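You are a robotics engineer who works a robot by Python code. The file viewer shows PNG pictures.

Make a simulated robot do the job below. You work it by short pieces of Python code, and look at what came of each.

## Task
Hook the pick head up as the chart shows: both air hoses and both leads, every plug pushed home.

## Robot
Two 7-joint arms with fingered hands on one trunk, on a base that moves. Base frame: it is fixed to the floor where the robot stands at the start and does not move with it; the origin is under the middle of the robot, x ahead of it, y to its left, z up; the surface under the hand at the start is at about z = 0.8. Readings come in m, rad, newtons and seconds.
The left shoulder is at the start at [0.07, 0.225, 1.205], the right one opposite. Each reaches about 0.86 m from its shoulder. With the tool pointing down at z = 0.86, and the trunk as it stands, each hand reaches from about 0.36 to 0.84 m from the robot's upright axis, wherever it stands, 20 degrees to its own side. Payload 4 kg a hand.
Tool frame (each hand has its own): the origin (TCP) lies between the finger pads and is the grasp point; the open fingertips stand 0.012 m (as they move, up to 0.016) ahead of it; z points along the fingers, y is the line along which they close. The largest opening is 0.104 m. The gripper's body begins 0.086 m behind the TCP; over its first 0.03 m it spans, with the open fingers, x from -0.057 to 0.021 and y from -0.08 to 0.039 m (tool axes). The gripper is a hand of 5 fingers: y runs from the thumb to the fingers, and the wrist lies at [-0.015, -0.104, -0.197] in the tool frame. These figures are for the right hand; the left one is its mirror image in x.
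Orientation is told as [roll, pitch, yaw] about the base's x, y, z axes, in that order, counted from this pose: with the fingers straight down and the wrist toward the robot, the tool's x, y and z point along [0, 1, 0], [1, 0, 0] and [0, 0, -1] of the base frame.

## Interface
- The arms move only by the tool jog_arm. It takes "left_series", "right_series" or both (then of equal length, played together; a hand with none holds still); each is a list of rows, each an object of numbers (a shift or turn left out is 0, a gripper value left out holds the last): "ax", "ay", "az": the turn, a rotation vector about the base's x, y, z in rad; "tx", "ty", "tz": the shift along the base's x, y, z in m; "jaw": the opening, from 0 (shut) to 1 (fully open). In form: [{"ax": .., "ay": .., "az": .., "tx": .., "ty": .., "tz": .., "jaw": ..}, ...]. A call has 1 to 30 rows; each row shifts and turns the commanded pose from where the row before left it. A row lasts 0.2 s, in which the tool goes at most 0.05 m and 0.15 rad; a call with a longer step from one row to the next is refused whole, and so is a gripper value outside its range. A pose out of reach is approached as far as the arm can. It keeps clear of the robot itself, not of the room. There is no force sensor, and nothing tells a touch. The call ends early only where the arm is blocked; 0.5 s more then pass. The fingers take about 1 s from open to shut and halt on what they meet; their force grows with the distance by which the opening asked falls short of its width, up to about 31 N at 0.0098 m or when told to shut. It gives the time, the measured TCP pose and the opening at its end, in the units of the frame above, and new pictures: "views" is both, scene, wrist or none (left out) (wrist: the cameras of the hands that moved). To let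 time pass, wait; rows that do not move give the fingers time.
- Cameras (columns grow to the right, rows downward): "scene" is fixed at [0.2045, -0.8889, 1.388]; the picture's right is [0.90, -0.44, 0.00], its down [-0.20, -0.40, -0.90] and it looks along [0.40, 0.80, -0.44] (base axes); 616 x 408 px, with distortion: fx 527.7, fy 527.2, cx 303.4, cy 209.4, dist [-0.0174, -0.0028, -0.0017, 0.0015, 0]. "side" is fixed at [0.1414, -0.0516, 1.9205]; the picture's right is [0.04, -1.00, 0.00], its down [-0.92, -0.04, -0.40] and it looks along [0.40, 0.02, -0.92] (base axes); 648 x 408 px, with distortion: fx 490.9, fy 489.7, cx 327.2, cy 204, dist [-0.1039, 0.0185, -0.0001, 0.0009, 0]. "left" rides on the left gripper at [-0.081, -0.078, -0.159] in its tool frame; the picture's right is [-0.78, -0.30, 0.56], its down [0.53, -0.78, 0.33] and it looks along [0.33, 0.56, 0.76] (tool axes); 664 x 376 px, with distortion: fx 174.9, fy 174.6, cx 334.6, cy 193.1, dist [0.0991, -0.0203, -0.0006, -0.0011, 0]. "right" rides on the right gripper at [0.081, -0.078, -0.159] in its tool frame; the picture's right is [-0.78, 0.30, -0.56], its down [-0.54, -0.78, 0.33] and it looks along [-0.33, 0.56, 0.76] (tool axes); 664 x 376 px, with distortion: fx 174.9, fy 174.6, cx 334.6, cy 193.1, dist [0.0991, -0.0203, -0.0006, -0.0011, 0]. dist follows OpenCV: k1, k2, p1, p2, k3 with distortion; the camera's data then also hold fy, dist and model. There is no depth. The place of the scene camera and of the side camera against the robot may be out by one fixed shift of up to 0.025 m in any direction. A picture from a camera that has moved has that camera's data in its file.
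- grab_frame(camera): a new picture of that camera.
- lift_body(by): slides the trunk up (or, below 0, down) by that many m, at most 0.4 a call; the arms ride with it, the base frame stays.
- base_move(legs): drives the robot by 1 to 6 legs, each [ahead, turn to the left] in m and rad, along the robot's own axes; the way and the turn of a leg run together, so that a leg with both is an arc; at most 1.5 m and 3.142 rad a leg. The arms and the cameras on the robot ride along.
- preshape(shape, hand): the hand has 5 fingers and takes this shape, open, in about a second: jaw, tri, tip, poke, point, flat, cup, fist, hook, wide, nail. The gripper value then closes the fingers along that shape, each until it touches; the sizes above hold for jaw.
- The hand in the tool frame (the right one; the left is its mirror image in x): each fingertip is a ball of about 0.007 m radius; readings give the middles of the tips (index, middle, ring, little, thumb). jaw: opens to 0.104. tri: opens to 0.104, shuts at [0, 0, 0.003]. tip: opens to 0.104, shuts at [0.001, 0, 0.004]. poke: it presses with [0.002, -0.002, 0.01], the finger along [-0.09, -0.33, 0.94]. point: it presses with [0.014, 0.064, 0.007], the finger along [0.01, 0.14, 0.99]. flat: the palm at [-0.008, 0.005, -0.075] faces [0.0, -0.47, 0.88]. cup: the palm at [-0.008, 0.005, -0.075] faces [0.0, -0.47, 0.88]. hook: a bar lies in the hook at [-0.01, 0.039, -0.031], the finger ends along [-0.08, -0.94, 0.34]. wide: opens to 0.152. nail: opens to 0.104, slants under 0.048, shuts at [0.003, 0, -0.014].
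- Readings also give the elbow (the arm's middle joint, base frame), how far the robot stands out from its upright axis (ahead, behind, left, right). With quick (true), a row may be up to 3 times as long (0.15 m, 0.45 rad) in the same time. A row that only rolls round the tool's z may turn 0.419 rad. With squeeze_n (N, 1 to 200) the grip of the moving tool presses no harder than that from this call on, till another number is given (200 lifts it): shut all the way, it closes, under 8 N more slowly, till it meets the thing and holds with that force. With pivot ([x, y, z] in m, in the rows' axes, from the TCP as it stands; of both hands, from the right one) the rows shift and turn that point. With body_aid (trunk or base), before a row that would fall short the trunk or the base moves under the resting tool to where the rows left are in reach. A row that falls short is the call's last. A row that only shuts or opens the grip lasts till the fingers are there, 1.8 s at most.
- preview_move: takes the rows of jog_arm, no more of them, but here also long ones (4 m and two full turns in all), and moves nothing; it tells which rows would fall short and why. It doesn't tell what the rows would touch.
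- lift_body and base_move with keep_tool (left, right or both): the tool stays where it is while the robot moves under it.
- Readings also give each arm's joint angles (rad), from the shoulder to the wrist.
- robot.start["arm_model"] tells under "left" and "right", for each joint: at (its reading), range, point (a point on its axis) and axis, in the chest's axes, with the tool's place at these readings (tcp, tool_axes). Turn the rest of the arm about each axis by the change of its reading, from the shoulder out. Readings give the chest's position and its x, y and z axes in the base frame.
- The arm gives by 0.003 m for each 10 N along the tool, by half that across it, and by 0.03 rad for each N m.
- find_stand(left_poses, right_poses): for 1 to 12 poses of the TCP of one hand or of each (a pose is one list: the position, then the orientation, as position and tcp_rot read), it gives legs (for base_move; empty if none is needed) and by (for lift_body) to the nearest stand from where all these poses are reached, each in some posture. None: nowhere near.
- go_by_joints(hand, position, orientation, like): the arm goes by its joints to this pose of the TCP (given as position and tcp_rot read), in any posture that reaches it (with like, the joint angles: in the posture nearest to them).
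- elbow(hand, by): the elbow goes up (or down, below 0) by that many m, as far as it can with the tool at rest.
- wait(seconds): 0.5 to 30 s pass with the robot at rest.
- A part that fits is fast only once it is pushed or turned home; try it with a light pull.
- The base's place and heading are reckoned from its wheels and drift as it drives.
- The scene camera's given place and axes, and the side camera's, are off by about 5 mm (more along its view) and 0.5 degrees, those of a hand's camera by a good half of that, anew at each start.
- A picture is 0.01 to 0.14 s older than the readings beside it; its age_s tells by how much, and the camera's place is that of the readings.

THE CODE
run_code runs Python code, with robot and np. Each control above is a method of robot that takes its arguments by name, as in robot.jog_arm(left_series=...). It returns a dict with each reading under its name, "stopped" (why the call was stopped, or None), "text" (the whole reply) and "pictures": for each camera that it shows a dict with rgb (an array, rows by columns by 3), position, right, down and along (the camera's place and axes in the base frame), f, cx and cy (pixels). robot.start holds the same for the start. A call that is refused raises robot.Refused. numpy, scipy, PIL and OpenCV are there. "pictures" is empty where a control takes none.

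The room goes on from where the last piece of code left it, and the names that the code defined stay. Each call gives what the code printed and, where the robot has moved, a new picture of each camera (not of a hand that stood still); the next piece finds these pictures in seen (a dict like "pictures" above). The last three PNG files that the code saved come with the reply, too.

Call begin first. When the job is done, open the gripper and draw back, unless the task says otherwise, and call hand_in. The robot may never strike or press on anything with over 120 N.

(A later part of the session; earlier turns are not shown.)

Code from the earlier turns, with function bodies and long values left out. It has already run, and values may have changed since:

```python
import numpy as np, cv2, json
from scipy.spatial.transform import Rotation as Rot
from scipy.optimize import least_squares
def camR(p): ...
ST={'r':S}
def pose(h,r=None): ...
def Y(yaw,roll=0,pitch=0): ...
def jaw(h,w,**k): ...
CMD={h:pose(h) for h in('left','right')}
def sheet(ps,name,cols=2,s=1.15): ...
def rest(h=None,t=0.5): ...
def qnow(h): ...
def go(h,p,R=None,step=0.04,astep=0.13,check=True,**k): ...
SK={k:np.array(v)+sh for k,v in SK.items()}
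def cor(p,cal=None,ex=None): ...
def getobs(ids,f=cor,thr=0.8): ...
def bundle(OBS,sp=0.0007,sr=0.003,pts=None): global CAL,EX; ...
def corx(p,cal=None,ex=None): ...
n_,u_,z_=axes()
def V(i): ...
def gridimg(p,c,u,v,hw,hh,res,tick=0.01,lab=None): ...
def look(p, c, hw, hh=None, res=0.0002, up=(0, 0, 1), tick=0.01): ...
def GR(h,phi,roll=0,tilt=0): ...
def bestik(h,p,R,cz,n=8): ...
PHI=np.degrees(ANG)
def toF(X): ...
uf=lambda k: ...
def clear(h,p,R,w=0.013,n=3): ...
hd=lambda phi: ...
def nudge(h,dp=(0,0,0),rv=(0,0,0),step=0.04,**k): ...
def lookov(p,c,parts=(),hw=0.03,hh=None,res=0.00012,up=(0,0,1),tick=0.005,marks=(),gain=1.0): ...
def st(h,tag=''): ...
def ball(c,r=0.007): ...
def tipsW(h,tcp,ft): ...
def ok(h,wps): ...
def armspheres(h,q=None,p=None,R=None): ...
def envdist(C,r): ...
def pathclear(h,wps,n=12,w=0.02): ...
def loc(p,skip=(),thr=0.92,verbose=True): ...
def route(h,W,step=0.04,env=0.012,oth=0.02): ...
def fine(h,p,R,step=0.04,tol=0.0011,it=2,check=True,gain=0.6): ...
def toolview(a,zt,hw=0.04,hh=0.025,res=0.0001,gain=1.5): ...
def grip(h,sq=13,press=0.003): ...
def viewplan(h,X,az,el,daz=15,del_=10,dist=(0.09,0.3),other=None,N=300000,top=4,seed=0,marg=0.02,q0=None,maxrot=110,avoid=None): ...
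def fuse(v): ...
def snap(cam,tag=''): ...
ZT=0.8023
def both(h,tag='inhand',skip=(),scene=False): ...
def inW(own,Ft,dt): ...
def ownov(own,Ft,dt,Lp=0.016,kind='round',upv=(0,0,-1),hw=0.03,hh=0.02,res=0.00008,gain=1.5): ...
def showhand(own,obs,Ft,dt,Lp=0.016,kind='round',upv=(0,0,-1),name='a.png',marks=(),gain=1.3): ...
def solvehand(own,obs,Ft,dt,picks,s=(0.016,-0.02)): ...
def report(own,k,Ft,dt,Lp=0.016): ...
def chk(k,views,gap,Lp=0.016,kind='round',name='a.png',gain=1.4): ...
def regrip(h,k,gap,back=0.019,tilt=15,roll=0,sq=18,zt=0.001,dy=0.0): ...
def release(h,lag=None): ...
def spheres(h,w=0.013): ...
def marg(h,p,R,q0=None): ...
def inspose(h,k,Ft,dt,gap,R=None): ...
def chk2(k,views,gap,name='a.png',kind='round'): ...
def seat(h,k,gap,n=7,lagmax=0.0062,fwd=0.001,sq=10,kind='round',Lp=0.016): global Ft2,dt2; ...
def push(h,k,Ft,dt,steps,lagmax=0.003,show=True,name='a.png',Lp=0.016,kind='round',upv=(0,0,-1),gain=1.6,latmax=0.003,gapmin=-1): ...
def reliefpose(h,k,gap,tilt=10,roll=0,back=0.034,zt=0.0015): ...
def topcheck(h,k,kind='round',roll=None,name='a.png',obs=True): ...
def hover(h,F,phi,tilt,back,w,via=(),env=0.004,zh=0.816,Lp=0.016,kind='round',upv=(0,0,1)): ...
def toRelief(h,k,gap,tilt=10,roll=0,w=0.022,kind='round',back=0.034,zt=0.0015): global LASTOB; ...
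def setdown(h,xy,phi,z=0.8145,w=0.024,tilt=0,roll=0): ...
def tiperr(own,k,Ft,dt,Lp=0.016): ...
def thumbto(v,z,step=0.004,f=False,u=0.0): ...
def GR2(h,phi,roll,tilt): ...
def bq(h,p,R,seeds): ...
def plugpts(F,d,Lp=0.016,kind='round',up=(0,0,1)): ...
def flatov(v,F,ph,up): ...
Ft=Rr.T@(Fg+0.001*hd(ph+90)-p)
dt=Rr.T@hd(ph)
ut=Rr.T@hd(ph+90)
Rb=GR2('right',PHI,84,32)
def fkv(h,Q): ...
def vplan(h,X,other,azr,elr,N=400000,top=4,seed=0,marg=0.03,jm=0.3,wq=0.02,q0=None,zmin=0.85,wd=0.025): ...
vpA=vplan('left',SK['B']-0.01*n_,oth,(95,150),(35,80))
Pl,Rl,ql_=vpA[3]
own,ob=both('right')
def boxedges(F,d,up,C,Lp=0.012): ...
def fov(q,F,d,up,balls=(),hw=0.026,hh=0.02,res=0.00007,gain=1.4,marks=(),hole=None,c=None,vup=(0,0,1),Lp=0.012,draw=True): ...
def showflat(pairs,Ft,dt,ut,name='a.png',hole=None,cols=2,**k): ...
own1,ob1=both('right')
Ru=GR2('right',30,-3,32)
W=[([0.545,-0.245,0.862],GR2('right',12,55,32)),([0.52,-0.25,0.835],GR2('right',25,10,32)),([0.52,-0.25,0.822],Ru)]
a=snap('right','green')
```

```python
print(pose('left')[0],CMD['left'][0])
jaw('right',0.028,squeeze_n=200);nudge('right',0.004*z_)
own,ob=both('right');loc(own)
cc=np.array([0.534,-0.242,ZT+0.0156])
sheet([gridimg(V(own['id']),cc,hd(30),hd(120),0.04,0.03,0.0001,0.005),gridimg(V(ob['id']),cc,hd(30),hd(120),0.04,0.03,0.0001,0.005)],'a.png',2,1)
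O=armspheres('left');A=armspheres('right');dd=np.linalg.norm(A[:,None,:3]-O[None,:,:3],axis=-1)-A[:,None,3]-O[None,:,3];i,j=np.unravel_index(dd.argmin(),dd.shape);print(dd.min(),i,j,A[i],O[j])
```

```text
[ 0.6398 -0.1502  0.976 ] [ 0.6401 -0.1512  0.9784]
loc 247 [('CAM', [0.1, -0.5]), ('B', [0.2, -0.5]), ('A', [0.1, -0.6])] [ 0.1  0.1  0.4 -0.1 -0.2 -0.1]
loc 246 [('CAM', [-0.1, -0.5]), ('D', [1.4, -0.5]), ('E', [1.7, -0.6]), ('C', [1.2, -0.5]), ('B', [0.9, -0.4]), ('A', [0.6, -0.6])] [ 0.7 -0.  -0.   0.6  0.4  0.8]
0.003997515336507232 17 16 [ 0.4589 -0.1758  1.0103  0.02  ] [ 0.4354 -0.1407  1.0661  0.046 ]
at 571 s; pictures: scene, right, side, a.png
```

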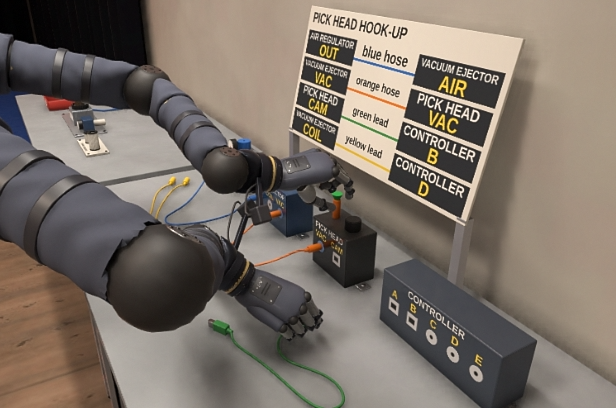

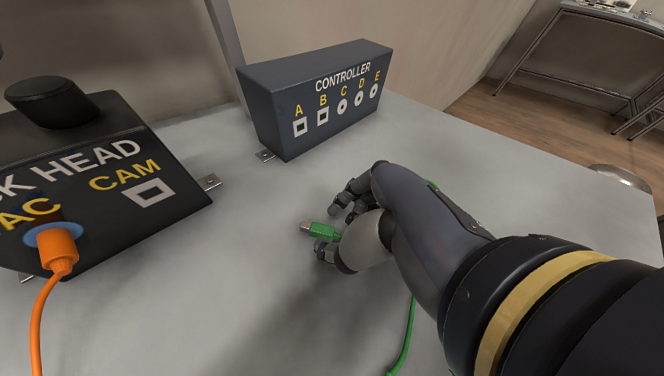

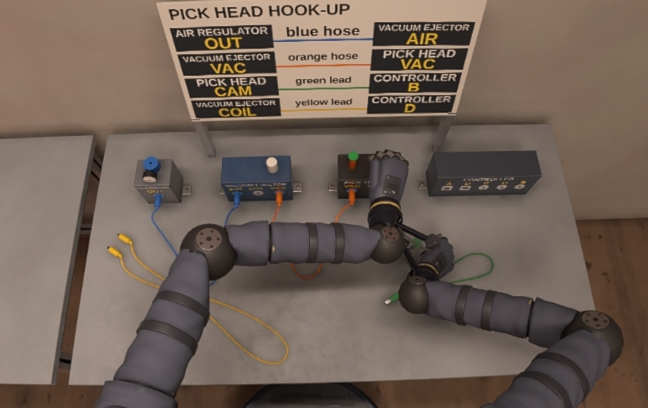

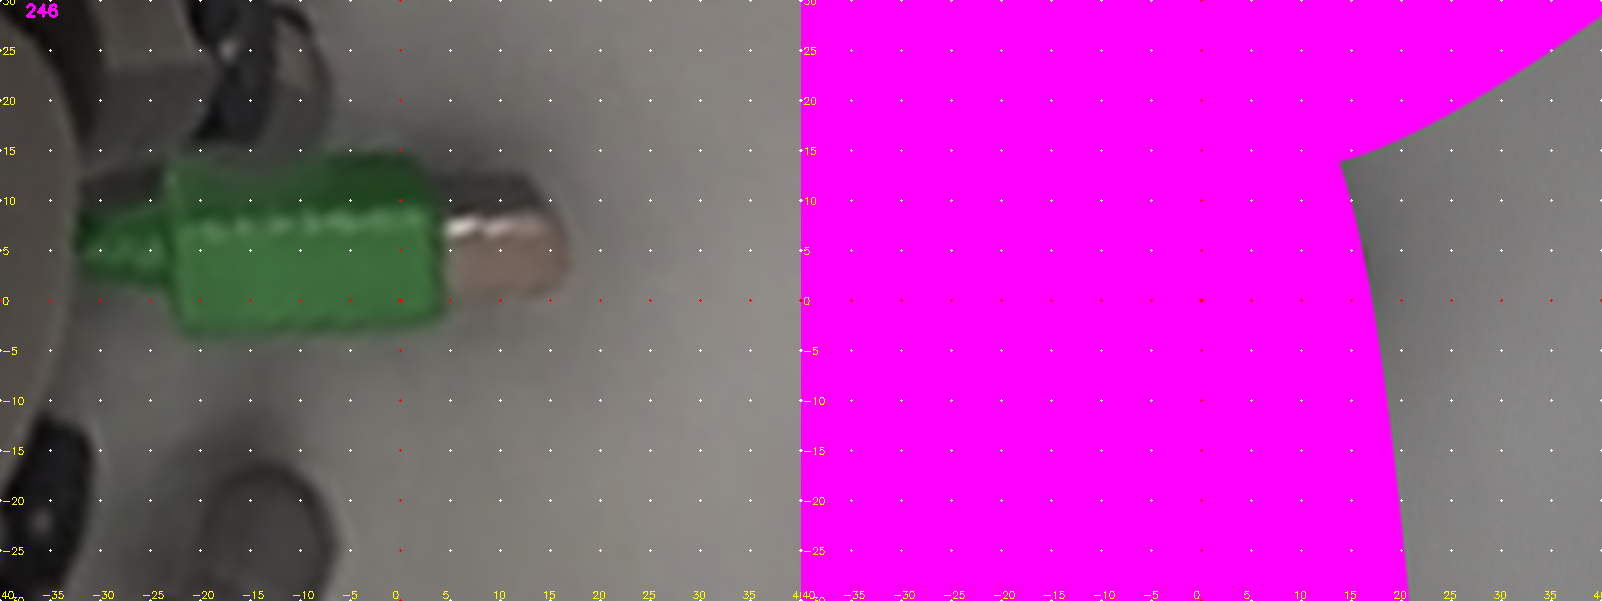

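```python
for h in('left','right'):
    nm,A=spheres(h);p,R=pose(h)
    for k in('cam','stalk','wrist','w1'):print(h,k,(p+R@A[nm.index(k),:3]).round(3))
pl,Rl=CMD['left']
for dp in([0,0,0.01],[0,0,0.03],[0,0,0.06],[0,0.01,0.06],[-0.01,0,0.06]):
    p1=pl+dp;nm,A=spheres('left',0.02);C=p1+A[:,:3]@Rl.T;O=armspheres('right')
    print(dp,(np.linalg.norm(C[:,None]-O[None,:,:3],axis=-1)-A[:,None,3]-O[None,:,3]).min().round(3),envdist(C,A[:,3]).min().round(3))
```

```text
left cam [ 0.455 -0.237  1.023]
left stalk [ 0.46  -0.203  1.035]
left wrist [ 0.435 -0.141  1.065]
left w1 [ 0.502 -0.144  1.052]
right cam [ 0.459 -0.175  1.01 ]
right stalk [ 0.433 -0.193  0.99 ]
right wrist [ 0.363 -0.212  0.978]
right w1 [ 0.41  -0.238  0.936]
[0, 0, 0.01] 0.013 0.052
[0, 0, 0.03] 0.031 0.061
[0, 0, 0.06] 0.058 0.082
[0, 0.01, 0.06] 0.052 0.077
[-0.01, 0, 0.06] 0.054 0.086
at 571 s; pictures: none, as the robot has not moved
```

```python
go('left',pl+[-0.01,0,0.06],Rl,step=0.015)
route('left',[([0.58,-0.02,1.04],Y(10,15,-28))],env=0.02)
ph=33.0;Fg=cc+0.0045*hd(30)+0.0037*hd(120);Fg[2]=ZT+0.0078
Rp=GR2('right',ph,-4,32);tg=Fg-0.016*hd(ph)-0.0038*Rp[:,2]-0.0005*z_
print(tg)
fine('right',tg+0.004*z_,Rp,step=0.005)
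def tipz(h):
    p,Rr=pose(h);return ((p+np.array(ST['r'][h+'_fingertips'])[[0,4]]@Rr.T)[:,2]-ZT).round(4)
go('right',tg-0.001*z_,Rp,step=0.003);print(tipz('right'))
rest();a1=snap('right','green');loc(a1)
sheet([fov(V(a1['id']),Fg,hd(ph),hd(ph+90),c=Fg-0.008*hd(ph))],'a.png',1,1)
```

```text
left at [ 0.6316 -0.15    1.0365] [ 23.1 -36.4 -20.7] err mm [ 1.5  1.2 -1.9] mrad [ 4. -0.  5.] elb [0.3869, 0.1671, 1.1376] w 0.0217
route left 0.082 0.054 ok
left at [ 0.5808 -0.0192  1.0403] [ 15.2 -27.8  10. ] err mm [0.8 0.8 0.3] mrad [3. 4. 1.] elb [0.387, 0.2202, 1.1161] w 0.0217
[ 0.5208 -0.2462  0.8128]
right fine [ 0.5214 -0.2468  0.8171] err [ 0.6 -0.6  0.3] [-4. -1.  1.] elb [0.2634, -0.4769, 1.1077]
right at [ 0.5208 -0.2449  0.8135] [ 32.1  -4.1 -56.9] err mm [-0.   1.3  1.7] mrad [ 0. -3.  2.] elb [0.2637, -0.4705, 1.106] w 0.0286
[0.0096 0.0084]
loc 248 [('CAM', [0.4, 0.3]), ('D', [0.4, 0.6]), ('E', [0.4, 0.5]), ('C', [0.4, 0.5]), ('B', [0.4, 0.6]), ('A', [0.3, 0.4])] [-0.1  0.4 -0.3  0.7  0.7  0.2]
at 576 s; pictures: scene, right, left, side, a.png
```

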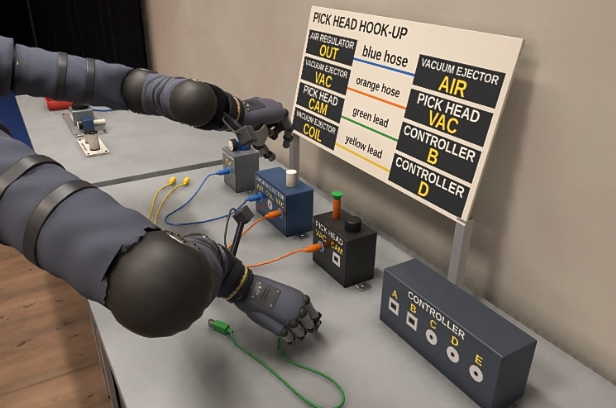

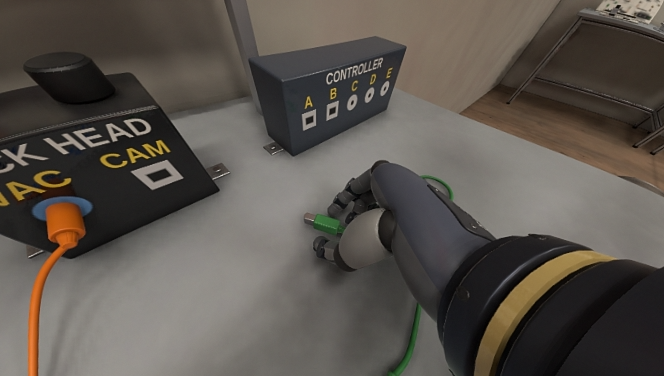

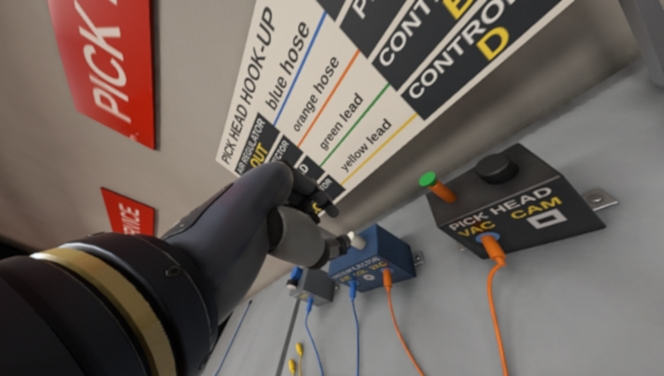

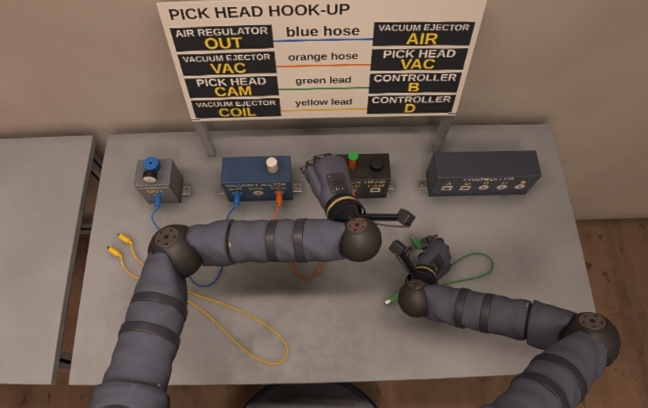

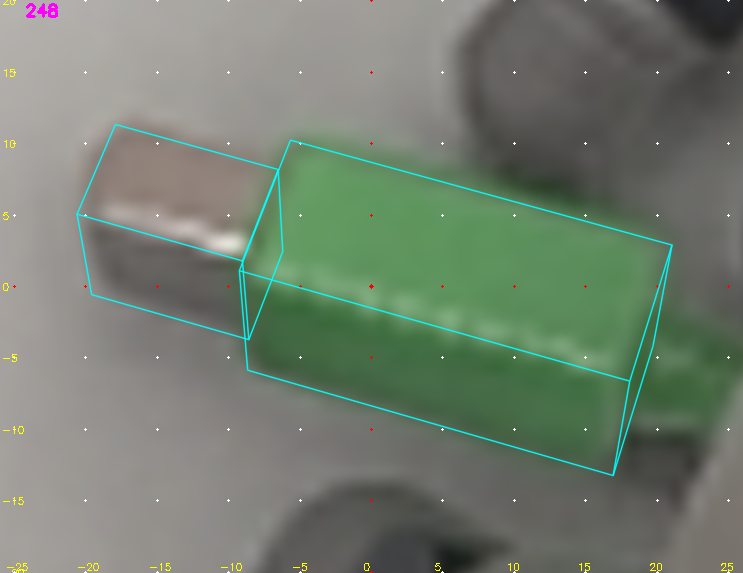

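```python
for i in range(5):
    nudge('right',[0,0,-0.001])
    if pose('right')[0][2]-CMD['right'][0][2]>0.0025:break
print(CMD['right'][0],tipz('right'))
jaw('right',0,squeeze_n=4);st('right','4N');print(tipz('right'))
jaw('right',0,squeeze_n=6);st('right','6N');print(tipz('right'))
rest();a=snap('right','green');loc(a);q=V(a['id'])
# plug pose in the tool frame from the located camera
def toolpose(v):
    h=v['cam'];q=V(v['id']);q0=cor(v);p,R=v['tcp']
    A=camR(q).T@camR(q0);return q['position']+A@(p-q0['position']),A@R
p,Rr=toolpose(a);Ft=Rr.T@(Fg-p);dt=Rr.T@hd(ph);ut=Rr.T@hd(ph+90);print(Ft,dt,ut)
seq=[(a,None)]
nudge('right',0.008*z_,step=0.004)
for i in range(5):
    seq.append((snap('right','green'),None));st('right','t%d'%i);rest(t=5)
showflat(seq,Ft,dt,ut,cols=3,res=0.0001)
```

```text
[ 0.5208 -0.2462  0.8108] [0.0101 0.0083]
4N right w 0.0072 tips [[1.7, 8.1, 2.8], [-8.9, -3.1, -51.3], [2.4, -15.9, 2.5]] tcp [ 0.5201 -0.244   0.8133] [ 32.3  -4.1 -56.8]
[0.0101 0.009 ]
6N right w 0.0045 tips [[2.0, 7.3, 4.9], [-9.2, -3.1, -57.0], [2.6, -14.7, 3.3]] tcp [ 0.5201 -0.244   0.8133] [ 32.3  -4.1 -56.8]
[0.0084 0.0086]
loc 249 [('CAM', [0.3, -0.8]), ('D', [2.3, -0.3]), ('E', [2.5, -0.3]), ('C', [1.9, -0.4]), ('B', [1.7, -0.4]), ('A', [1.4, -0.6])] [ 1.   0.6 -0.   1.7  0.8  0.4]
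[0.0121 0.0016 0.0111] [0.8458 0.0037 0.5335] [ 0.0396 -0.9976 -0.0559]
t0 right w 0.0058 tips [[0.3, 8.0, 5.3], [-8.3, -2.6, -55.9], [1.2, -16.2, 3.5]] tcp [ 0.5215 -0.2462  0.8182] [ 32.   -4.2 -57. ]
t1 right w 0.0062 tips [[0.3, 8.0, 5.3], [-8.9, -2.7, -53.8], [1.2, -16.2, 3.5]] tcp [ 0.5218 -0.2462  0.818 ] [ 32.   -4.2 -57. ]
t2 right w 0.0062 tips [[0.3, 8.0, 5.3], [-8.9, -2.7, -53.8], [1.2, -16.2, 3.5]] tcp [ 0.5218 -0.2462  0.818 ] [ 32.   -4.2 -57. ]
t3 right w 0.0062 tips [[0.3, 8.0, 5.3], [-8.9, -2.7, -53.8], [1.2, -16.2, 3.5]] tcp [ 0.5218 -0.2462  0.818 ] [ 32.   -4.2 -57. ]
t4 right w 0.0062 tips [[0.3, 8.0, 5.3], [-8.9, -2.7, -53.8], [1.2, -16.2, 3.5]] tcp [ 0.5218 -0.2462  0.818 ] [ 32.   -4.2 -57. ]
at 605 s; pictures: scene, right, side, a.png
```

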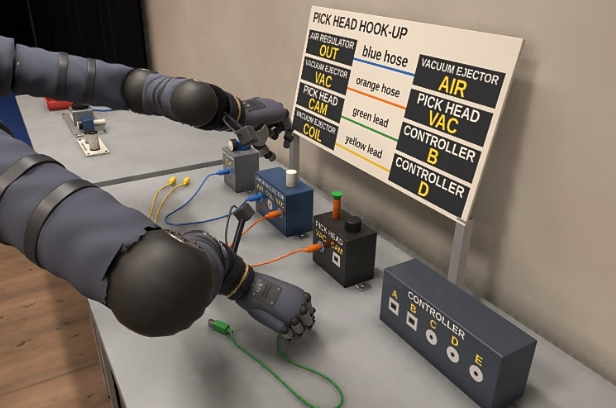

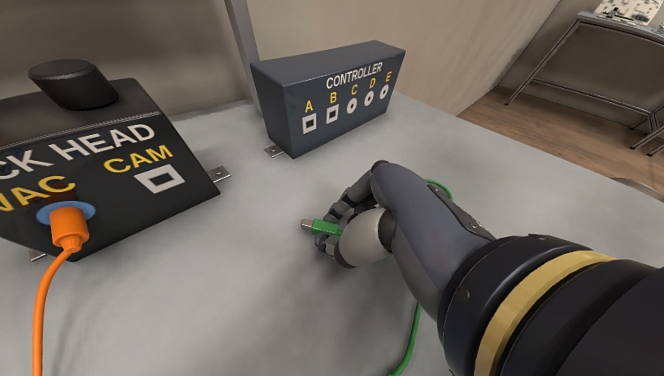

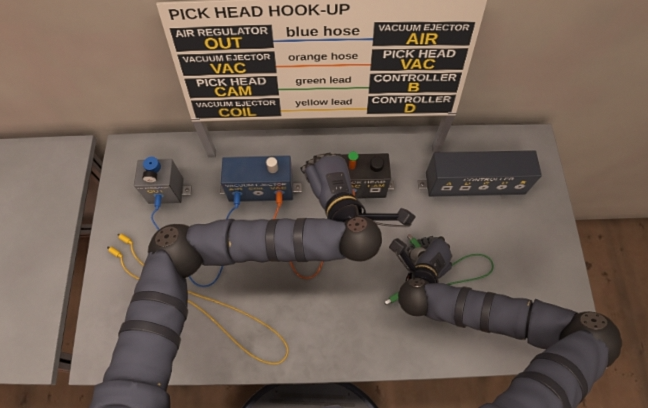

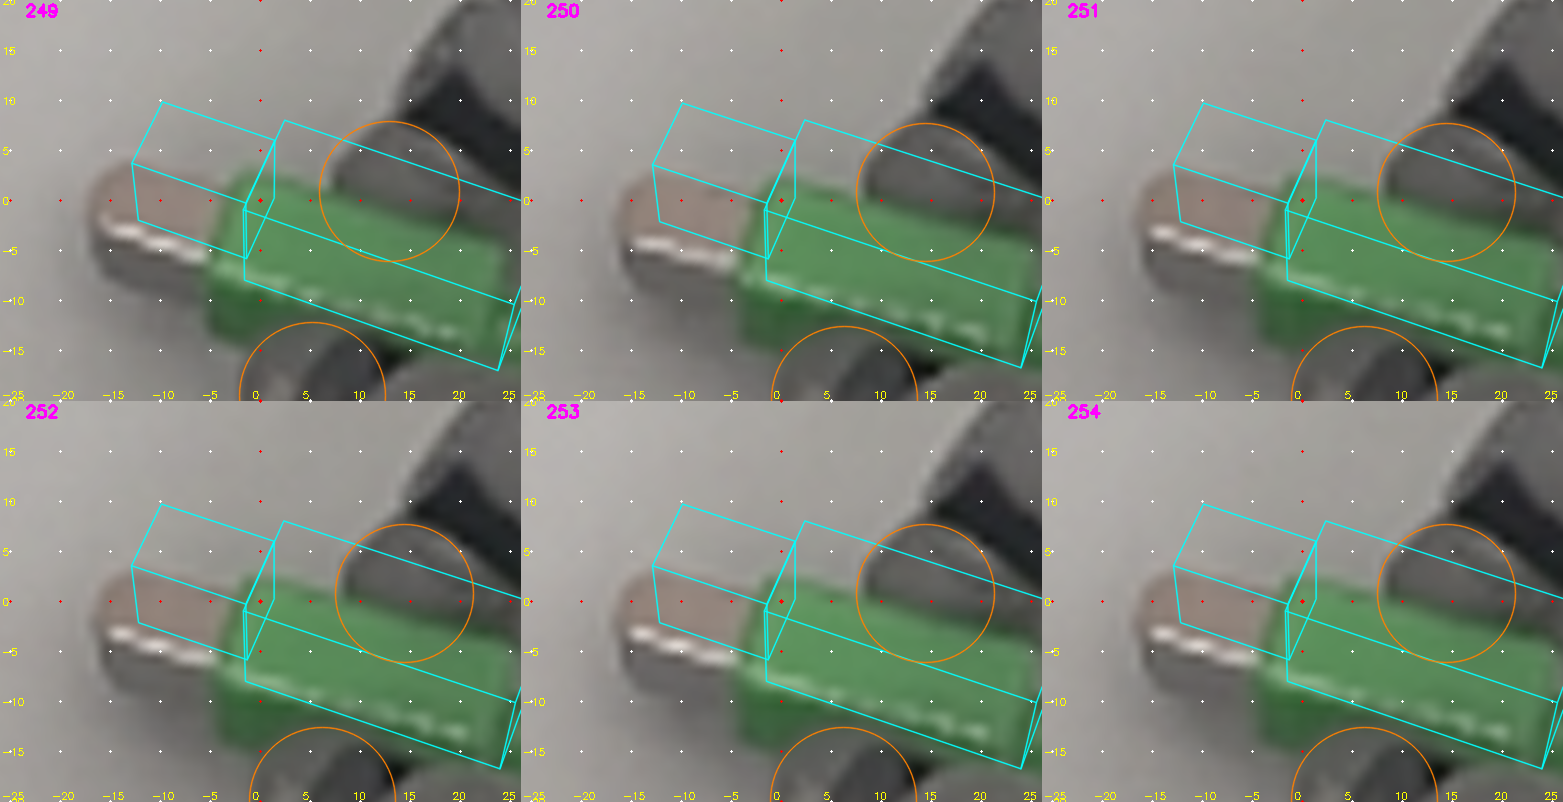

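```python
Ft=Ft+np.array([0.0008,-0.0058,0.0008])
seq=[(snap('right','green'),None)]
jaw('right',0,squeeze_n=12)
for i in range(5):
    seq.append((snap('right','green'),None));st('right','t%d'%i)
    if i<4:rest(t=4)
showflat(seq,Ft,dt,ut,cols=3,res=0.0001)
```

```text
t0 right w 0.0047 tips [[1.3, 6.8, 4.5], [-8.5, -3.1, -56.2], [2.0, -16.2, 2.5]] tcp [ 0.5218 -0.2462  0.818 ] [ 32.   -4.2 -57. ]
t1 right w 0.0044 tips [[1.5, 7.7, 4.8], [-8.0, -2.0, -58.4], [2.4, -16.6, 4.1]] tcp [ 0.5218 -0.2462  0.818 ] [ 32.   -4.2 -57. ]
t2 right w 0.0037 tips [[1.5, 7.7, 4.8], [-8.0, -2.0, -58.4], [0.8, -16.0, 4.5]] tcp [ 0.5218 -0.2462  0.818 ] [ 32.   -4.2 -57. ]
t3 right w 0.0043 tips [[1.5, 7.7, 4.8], [-8.0, -2.0, -58.4], [2.2, -14.7, 2.6]] tcp [ 0.5218 -0.2462  0.818 ] [ 32.   -4.2 -57. ]
t4 right w 0.0043 tips [[1.5, 7.7, 4.8], [-8.0, -2.0, -58.4], [2.2, -14.7, 2.6]] tcp [ 0.5218 -0.2462  0.818 ] [ 32.   -4.2 -57. ]
at 622 s; pictures: scene, side, a.png
```

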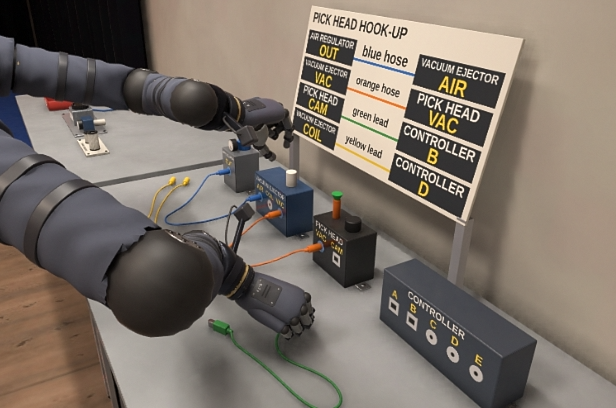

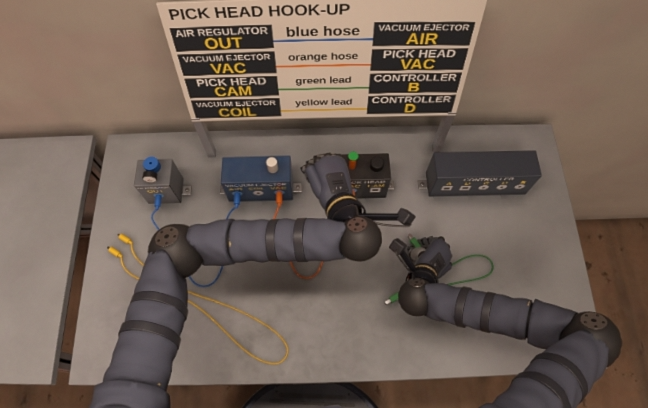

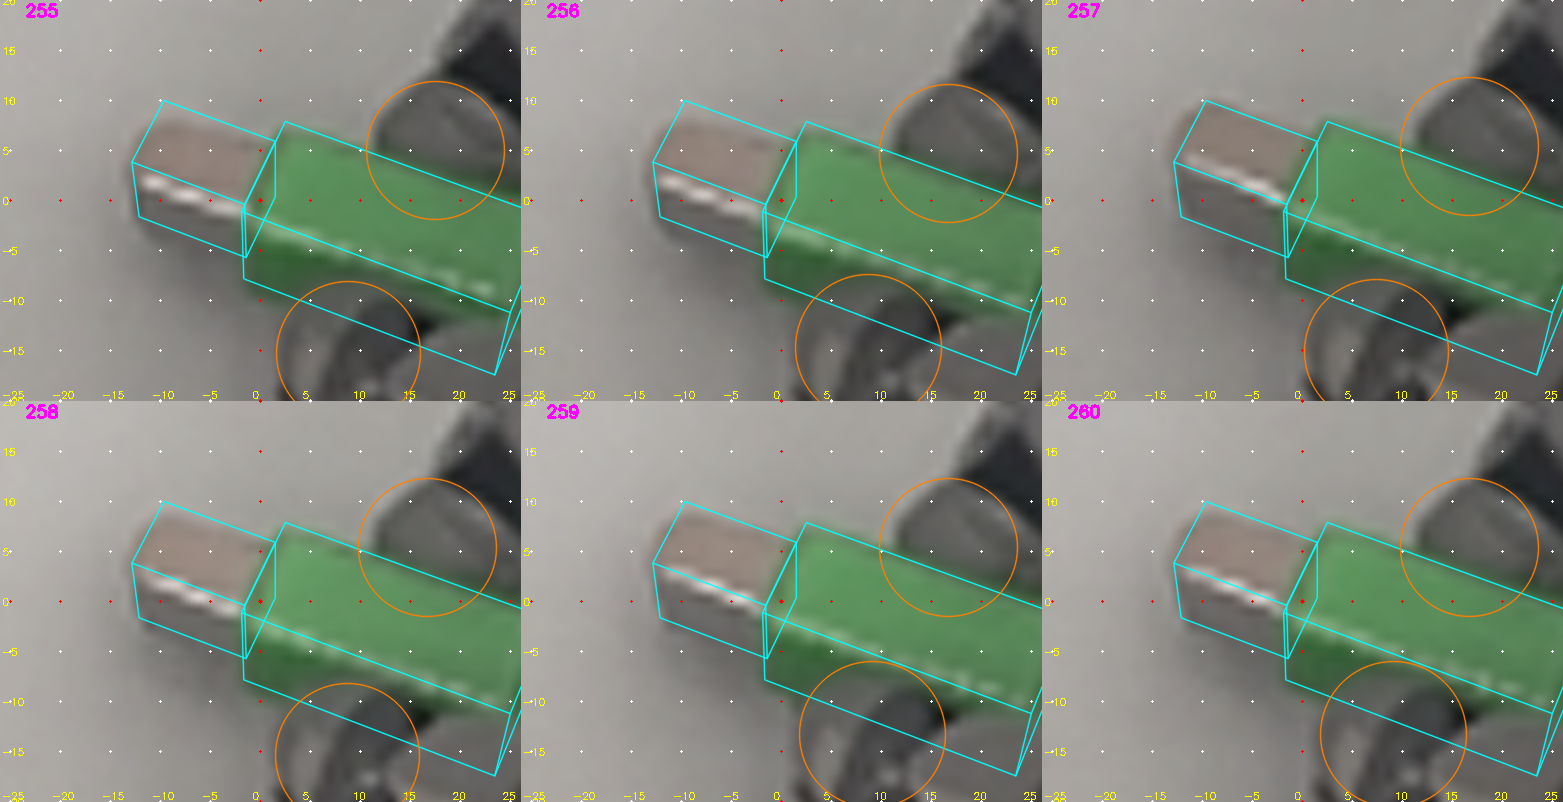

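```python
jaw('right',0,squeeze_n=6)
nudge('right',0.03*z_,step=0.008)
Rb=GR2('right',PHI,86,32)
W=[([0.55,-0.28,0.865],GR2('right',18,45,32)),([0.585,-0.32,0.87],Rb)]
de,do=pathclear('right',W);print(de,do,ok('right',W));assert do>0.02
for p_,R_ in W:
    go('right',p_,R_,step=0.02,astep=0.1,quiet=True);st('right')
print(qnow('right'))
route('left',[(pl+[-0.01,0,0.04],Rl),(pl+[0,0,-0.005],Rl)],env=0.01)
own1,ob1=both('right')
showflat([(own1,None),(own1,ob1)],Ft,dt,ut)
```

```text
0.027 0.044 ok
 right w 0.0031 tips [[1.5, 7.7, 4.8], [-7.8, -2.6, -54.0], [0.6, -16.4, 4.0]] tcp [ 0.5506 -0.2799  0.8637] [ 32.5  45.3 -71.7]
 right w 0.0031 tips [[1.5, 7.7, 4.8], [-7.8, -2.6, -54.0], [0.6, -16.4, 4.0]] tcp [ 0.5842 -0.3197  0.8695] [ 35.5  86.2 -82.7]
[ 0.944  1.138 -1.386  1.33   2.402 -0.747  1.616]
route left 0.041 0.162 ok
left at [ 0.629  -0.1497  1.0174] [ 23.3 -36.3 -21. ] err mm [-1.1  1.5 -1. ] mrad [7. 1. 1.] elb [0.3842, 0.1688, 1.1201] w 0.0217
left at [ 0.6392 -0.1514  0.9736] [ 23.1 -36.3 -21. ] err mm [-0.9 -0.2  0.2] mrad [5. 2. 1.] elb [0.3753, 0.1615, 1.0991] w 0.0217
loc 262 [('CAM', [0.1, 0.6]), ('C', [0.2, 0.7]), ('B', [0.1, 0.7]), ('A', [0.1, 0.6])] [-0.1 -0.  -0.5  1.1  0.3  0.9]
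at 631 s; pictures: scene, right, left, side, a.png
```

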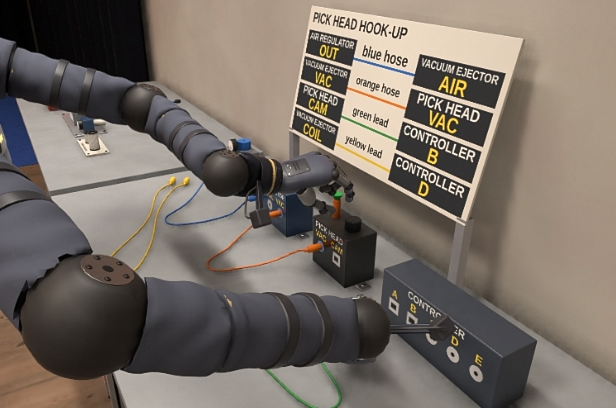

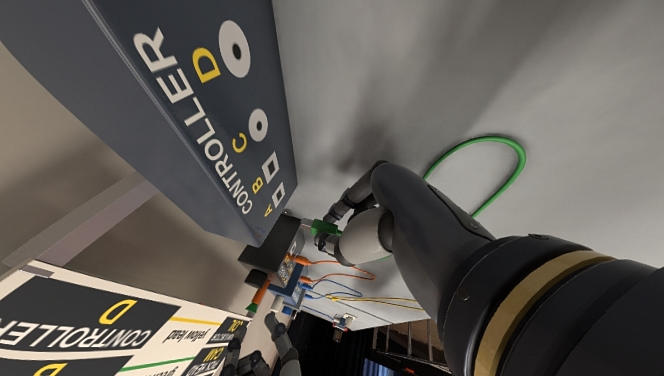

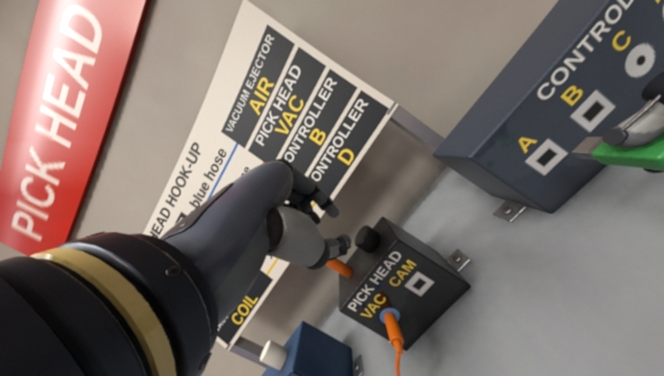

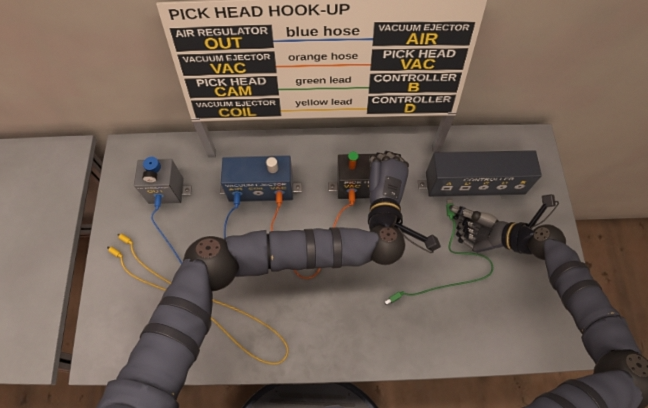

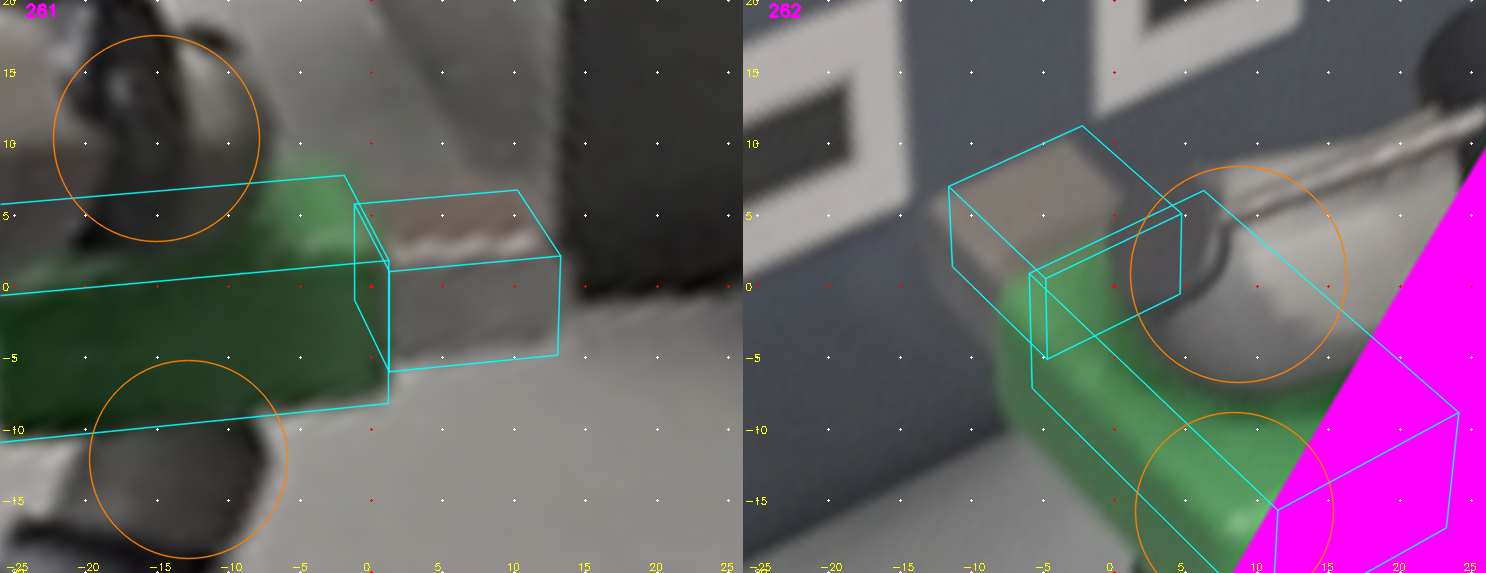

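```python
def solveflat(items,Ft,dt,ut,vup=(0,0,1),sr=0.08):
    """items: (own,ob,[(part,si,vi,x,y)...]) long edges (s=left,v=up); part 'b' body,'p' pin; 'tip'/'sh' cross edges: ('tip',si,vi,x,y) with one of si,vi =0"""
    Ft=np.array(Ft);dt=np.array(dt)/np.linalg.norm(dt);s0=np.cross(ut,dt);s0/=np.linalg.norm(s0);v0=np.cross(dt,s0)
    HB={'b':(0.0074,0.0054),'p':(0.0058,0.0038),'sh':(0.0074,0.0054),'tip':(0.005,0.003)}
    def f(x):
        Q=Rot.from_rotvec(x[3]*dt+x[4]*s0+x[5]*v0).as_matrix();res=[]
        for own,ob,P in items:
            p,R=own['tcp'];C=(cor(own) if ob is None else V(ob['id']))['position'];c=p+R@Ft
            dd=c-C;dd/=np.linalg.norm(dd);u=np.cross(dd,vup);u/=np.linalg.norm(u);v=np.cross(u,dd)
            def px(X):
                r=X-C;Xp=C+r*((c-C)@dd)/(r@dd)-c;return np.array([Xp@u,Xp@v])*1000
            F=p+R@(Ft+x[:3]);d,s,w=(R@Q@a for a in(dt,s0,v0))
            for part,si,vi,ox,oy in P:
                a,b=HB[part];X=F+si*a*s+vi*b*w+(0.012 if part=='tip' else -0.0004 if part=='sh' else 0)*d
                e=d if part in('b','p') else (s if si==0 else w)
                A,B=px(X),px(X+0.005*e);t=(B-A)/np.linalg.norm(B-A);o=np.array([ox,oy])-A;res.append(o[0]*t[1]-o[1]*t[0])
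        return np.r_[np.array(res)/0.35,x[:3]/0.005,x[3]/sr,x[4:]/0.12]
    r=least_squares(f,np.zeros(6),x_scale=0.001);x=r.x;Q=Rot.from_rotvec(x[3]*dt+x[4]*s0+x[5]*v0).as_matrix()
    print('dF',(x[:3]*1000).round(1),'roll,pitch,yaw',np.degrees(x[3:]).round(1),'res',(r.fun[:-6]*0.35).round(1))
    return Ft+x[:3],Q@dt,Q@v0
Ft,dt,ut=solveflat([(own1,None,[('p',1,1,5,7.3),('p',-1,1,5,2.3),('p',-1,-1,5,-5.0),('b',-1,-1,-20,-10),('b',-1,-1,0,-7.8),('b',1,1,-4,8.4),('sh',-1,0,1.2,-3),('tip',-1,0,12.7,0)]),
 (own1,ob1,[('p',1,1,-12.7,5.8),('p',1,1,-7.3,0.8),('p',-1,1,-3.2,10.2),('p',-1,1,0.3,6.3),('b',1,-1,-8,-9),('b',1,-1,2,-19.3),('b',1,1,-3.5,-5),('b',1,1,8.5,-16.5)])],Ft,dt,ut)
def insflat(k,gap,Ft,dt,ut):
    s0=np.cross(ut,dt);s0/=np.linalg.norm(s0);v0=np.cross(dt,s0)
    R=np.array([n_,-u_,z_]).T@np.array([dt,s0,v0]);return SK[k]-gap*n_-R@Ft,R
p_,R_=insflat('B',0.02,Ft,dt,ut);print(Ft,dt,ut,np.degrees(Rot.from_matrix(R_@Rb.T).as_rotvec()),clear('right',p_+0.02*n_,R_,0.012,3),ok('right',[(p_,R_),(p_+0.02*n_,R_)]))
showflat([(own1,None),(own1,ob1)],Ft,dt,ut)
```

```text
dF [-0.8  0.1  2.4] roll,pitch,yaw [ 2.8 -1.9 -0.9] res [ 0.  -0.4  0.2 -0.1  0.2  0.   0.1 -0.1 -0.   0.4  0.4  0.  -0.5 -0.2 -0.4  0.4]
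[ 0.012  -0.0041  0.0143] [ 0.8554 -0.0284  0.5171] [ 0.0368 -0.9927 -0.1153] [-2.8553  1.5065  0.6906] [(8.4, 'ctl', 'th'), (10.5, 'table', 'idx3'), (134.5, 'postR', 'th')] ok
at 631 s; pictures: scene, side, a.png
```

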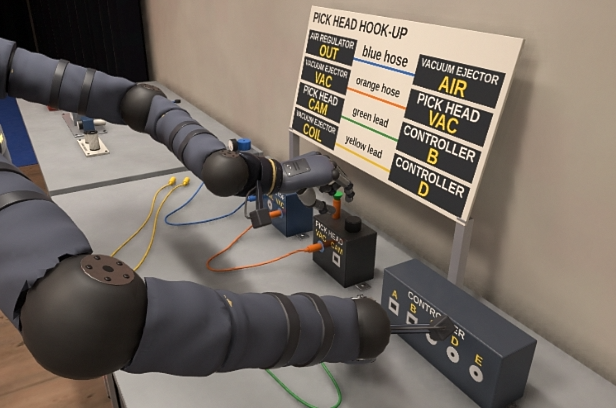

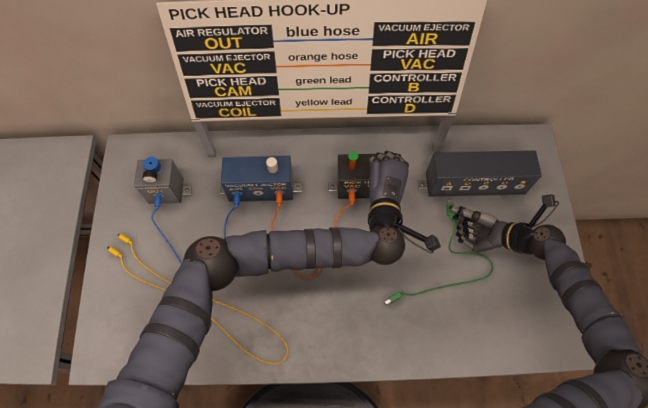

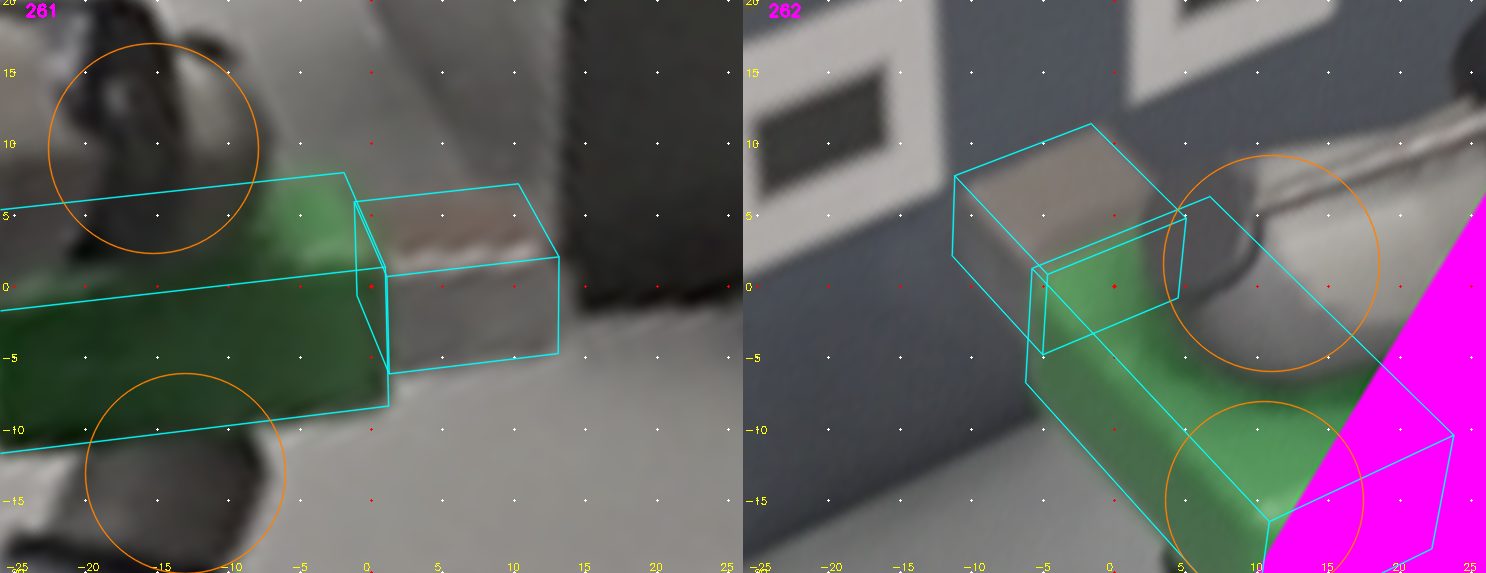

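```python
p_,R_=insflat('B',0.024,Ft,dt,ut);go('right',p_+0.004*z_,R_,step=0.015,quiet=True)
p_,R_=insflat('B',0.015,Ft,dt,ut);fine('right',p_,R_,step=0.006);st('right')
own1,ob1=both('right');LASTOB=ob1
report(own1,'B',Ft,dt,0.012)
showflat([(own1,None),(own1,ob1)],Ft,dt,ut,hole='B')
```

```text
right fine [ 0.626  -0.3673  0.8463] err [ 0.8  0.1 -0.6] [ 4. -3.  3.] elb [0.2415, -0.483, 1.0982]
 right w 0.0031 tips [[1.5, 7.7, 4.8], [-7.8, -2.6, -54.0], [1.2, -16.2, 3.9]] tcp [ 0.626  -0.3673  0.8463] [ 18.6  83.3 -98.6]
loc 264 [('CAM', [0.1, -0.3]), ('A', [0.3, -0.3])] [ 0.2  0.2  0.1  0.4 -0.4  0.2]
tip rel socket (along,right,up) mm [-2.2  0.7  0.5] dir (right,up) deg [-0.1  0.1] shoulder gap 14.2
at 635 s; pictures: scene, right, side, a.png
```

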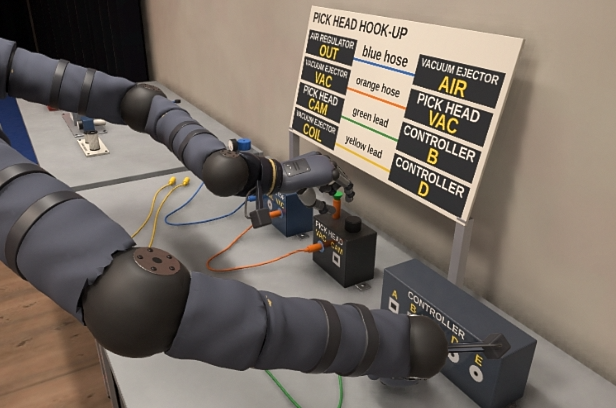

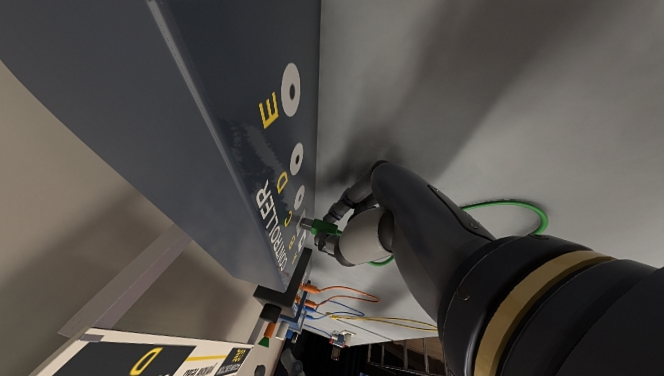

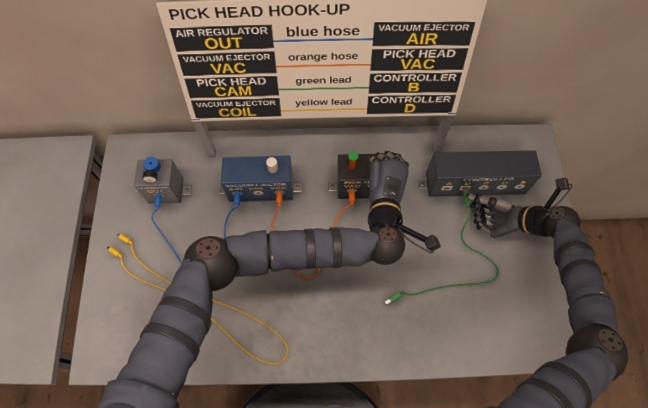

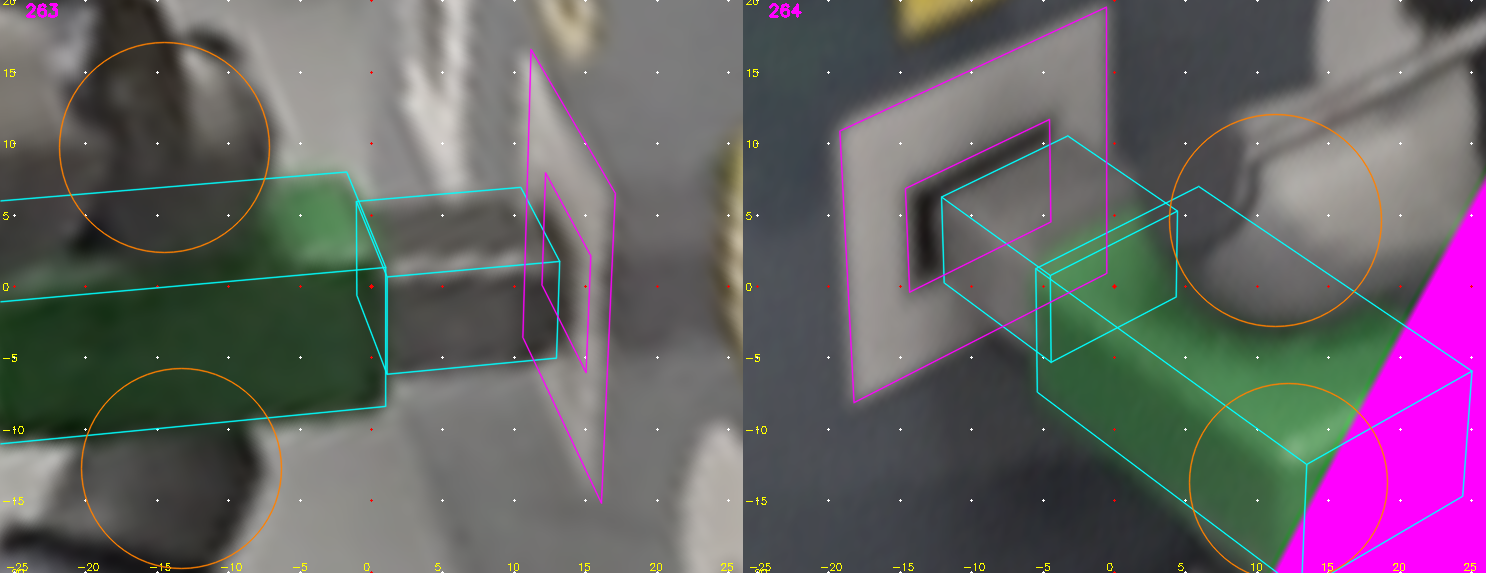

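```python
def pushflat(h,k,Ft,dt,ut,steps,lagmax=0.003,latmax=0.003,gapmin=0.0005,name='a.png'):
    ims=[]
    for s_ in steps:
        nudge(h,np.array(s_) if np.ndim(s_) else s_*n_,step=0.003)
        p,R=pose(h);Fw=p+R@Ft-SK[k];lag=(CMD[h][0]-p)@n_
        ft=np.array(ST['r'][h+'_fingertips'])[[0,4]]*1000
        print('gap %.1f right %.1f up %.1f lag %.1f'%(-Fw@n_*1000,Fw@u_*1000,Fw[2]*1000,lag*1000),'rot',(Rot.from_matrix(R@CMD[h][1].T).as_rotvec()*1000).round(),'w',ST['r'][h+'_grip_width'],ft.round(1).tolist())
        o=snap(h,'push');ob=snap(LASTOB['cam'],'push');ob2=dict(V(LASTOB['id']));ob2['rgb']=ob['rgb'];ob2['id']=ob['id']
        F,d=inW(o,Ft,dt);up=o['tcp'][1]@ut
        ims.append(np.vstack([fov(q,F,d,up,c=SK[k]-0.012*n_,hole=k,hw=0.024,hh=0.017,res=0.00013) for q in(cor(o),ob2)]))
        if lag>lagmax:print('lag stop');break
        if np.hypot(Fw@u_,Fw[2])>latmax:print('side stop');break
        if -Fw@n_<gapmin:print('gap stop');break
    sheet(ims[-8:],name,min(4,len(ims)),1)
pushflat('right','B',Ft,dt,ut,[0.002*n_-0.0005*u_-0.0002*z_]+[0.002]*6,lagmax=0.0028)
```

```text
gap 12.1 right -0.1 up 0.1 lag -0.9 rot [ 3. -2.  3.] w 0.0031 [[1.5, 7.7, 4.8], [0.9, -16.3, 4.0]]
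gap 11.6 right 1.5 up 0.7 lag 0.6 rot [ 1. -2.  3.] w 0.0031 [[1.5, 7.7, 4.8], [0.9, -16.3, 4.0]]
gap 10.3 right 2.3 up 1.7 lag 1.3 rot [-1. -2.  2.] w 0.0047 [[1.5, 7.7, 4.8], [0.2, -15.8, 3.2]]
gap 8.9 right 0.7 up 1.2 lag 1.8 rot [-1. -1.  2.] w 0.0049 [[1.5, 7.7, 4.8], [0.2, -15.8, 3.2]]
gap 6.3 right 1.6 up 0.6 lag 1.3 rot [ 3. -2.  2.] w 0.0049 [[1.5, 7.7, 4.8], [0.7, -14.1, 3.1]]
gap 5.0 right 2.0 up 1.2 lag 1.9 rot [ 3. -1.  5.] w 0.0049 [[1.0, 9.2, 4.8], [0.7, -14.1, 3.1]]
gap 5.3 right 1.8 up 0.1 lag 4.3 rot [ 2. -1.  5.] w 0.005 [[1.0, 9.2, 4.8], [-0.2, -13.2, 3.1]]
lag stop
at 639 s; pictures: scene, right, side, a.png
```

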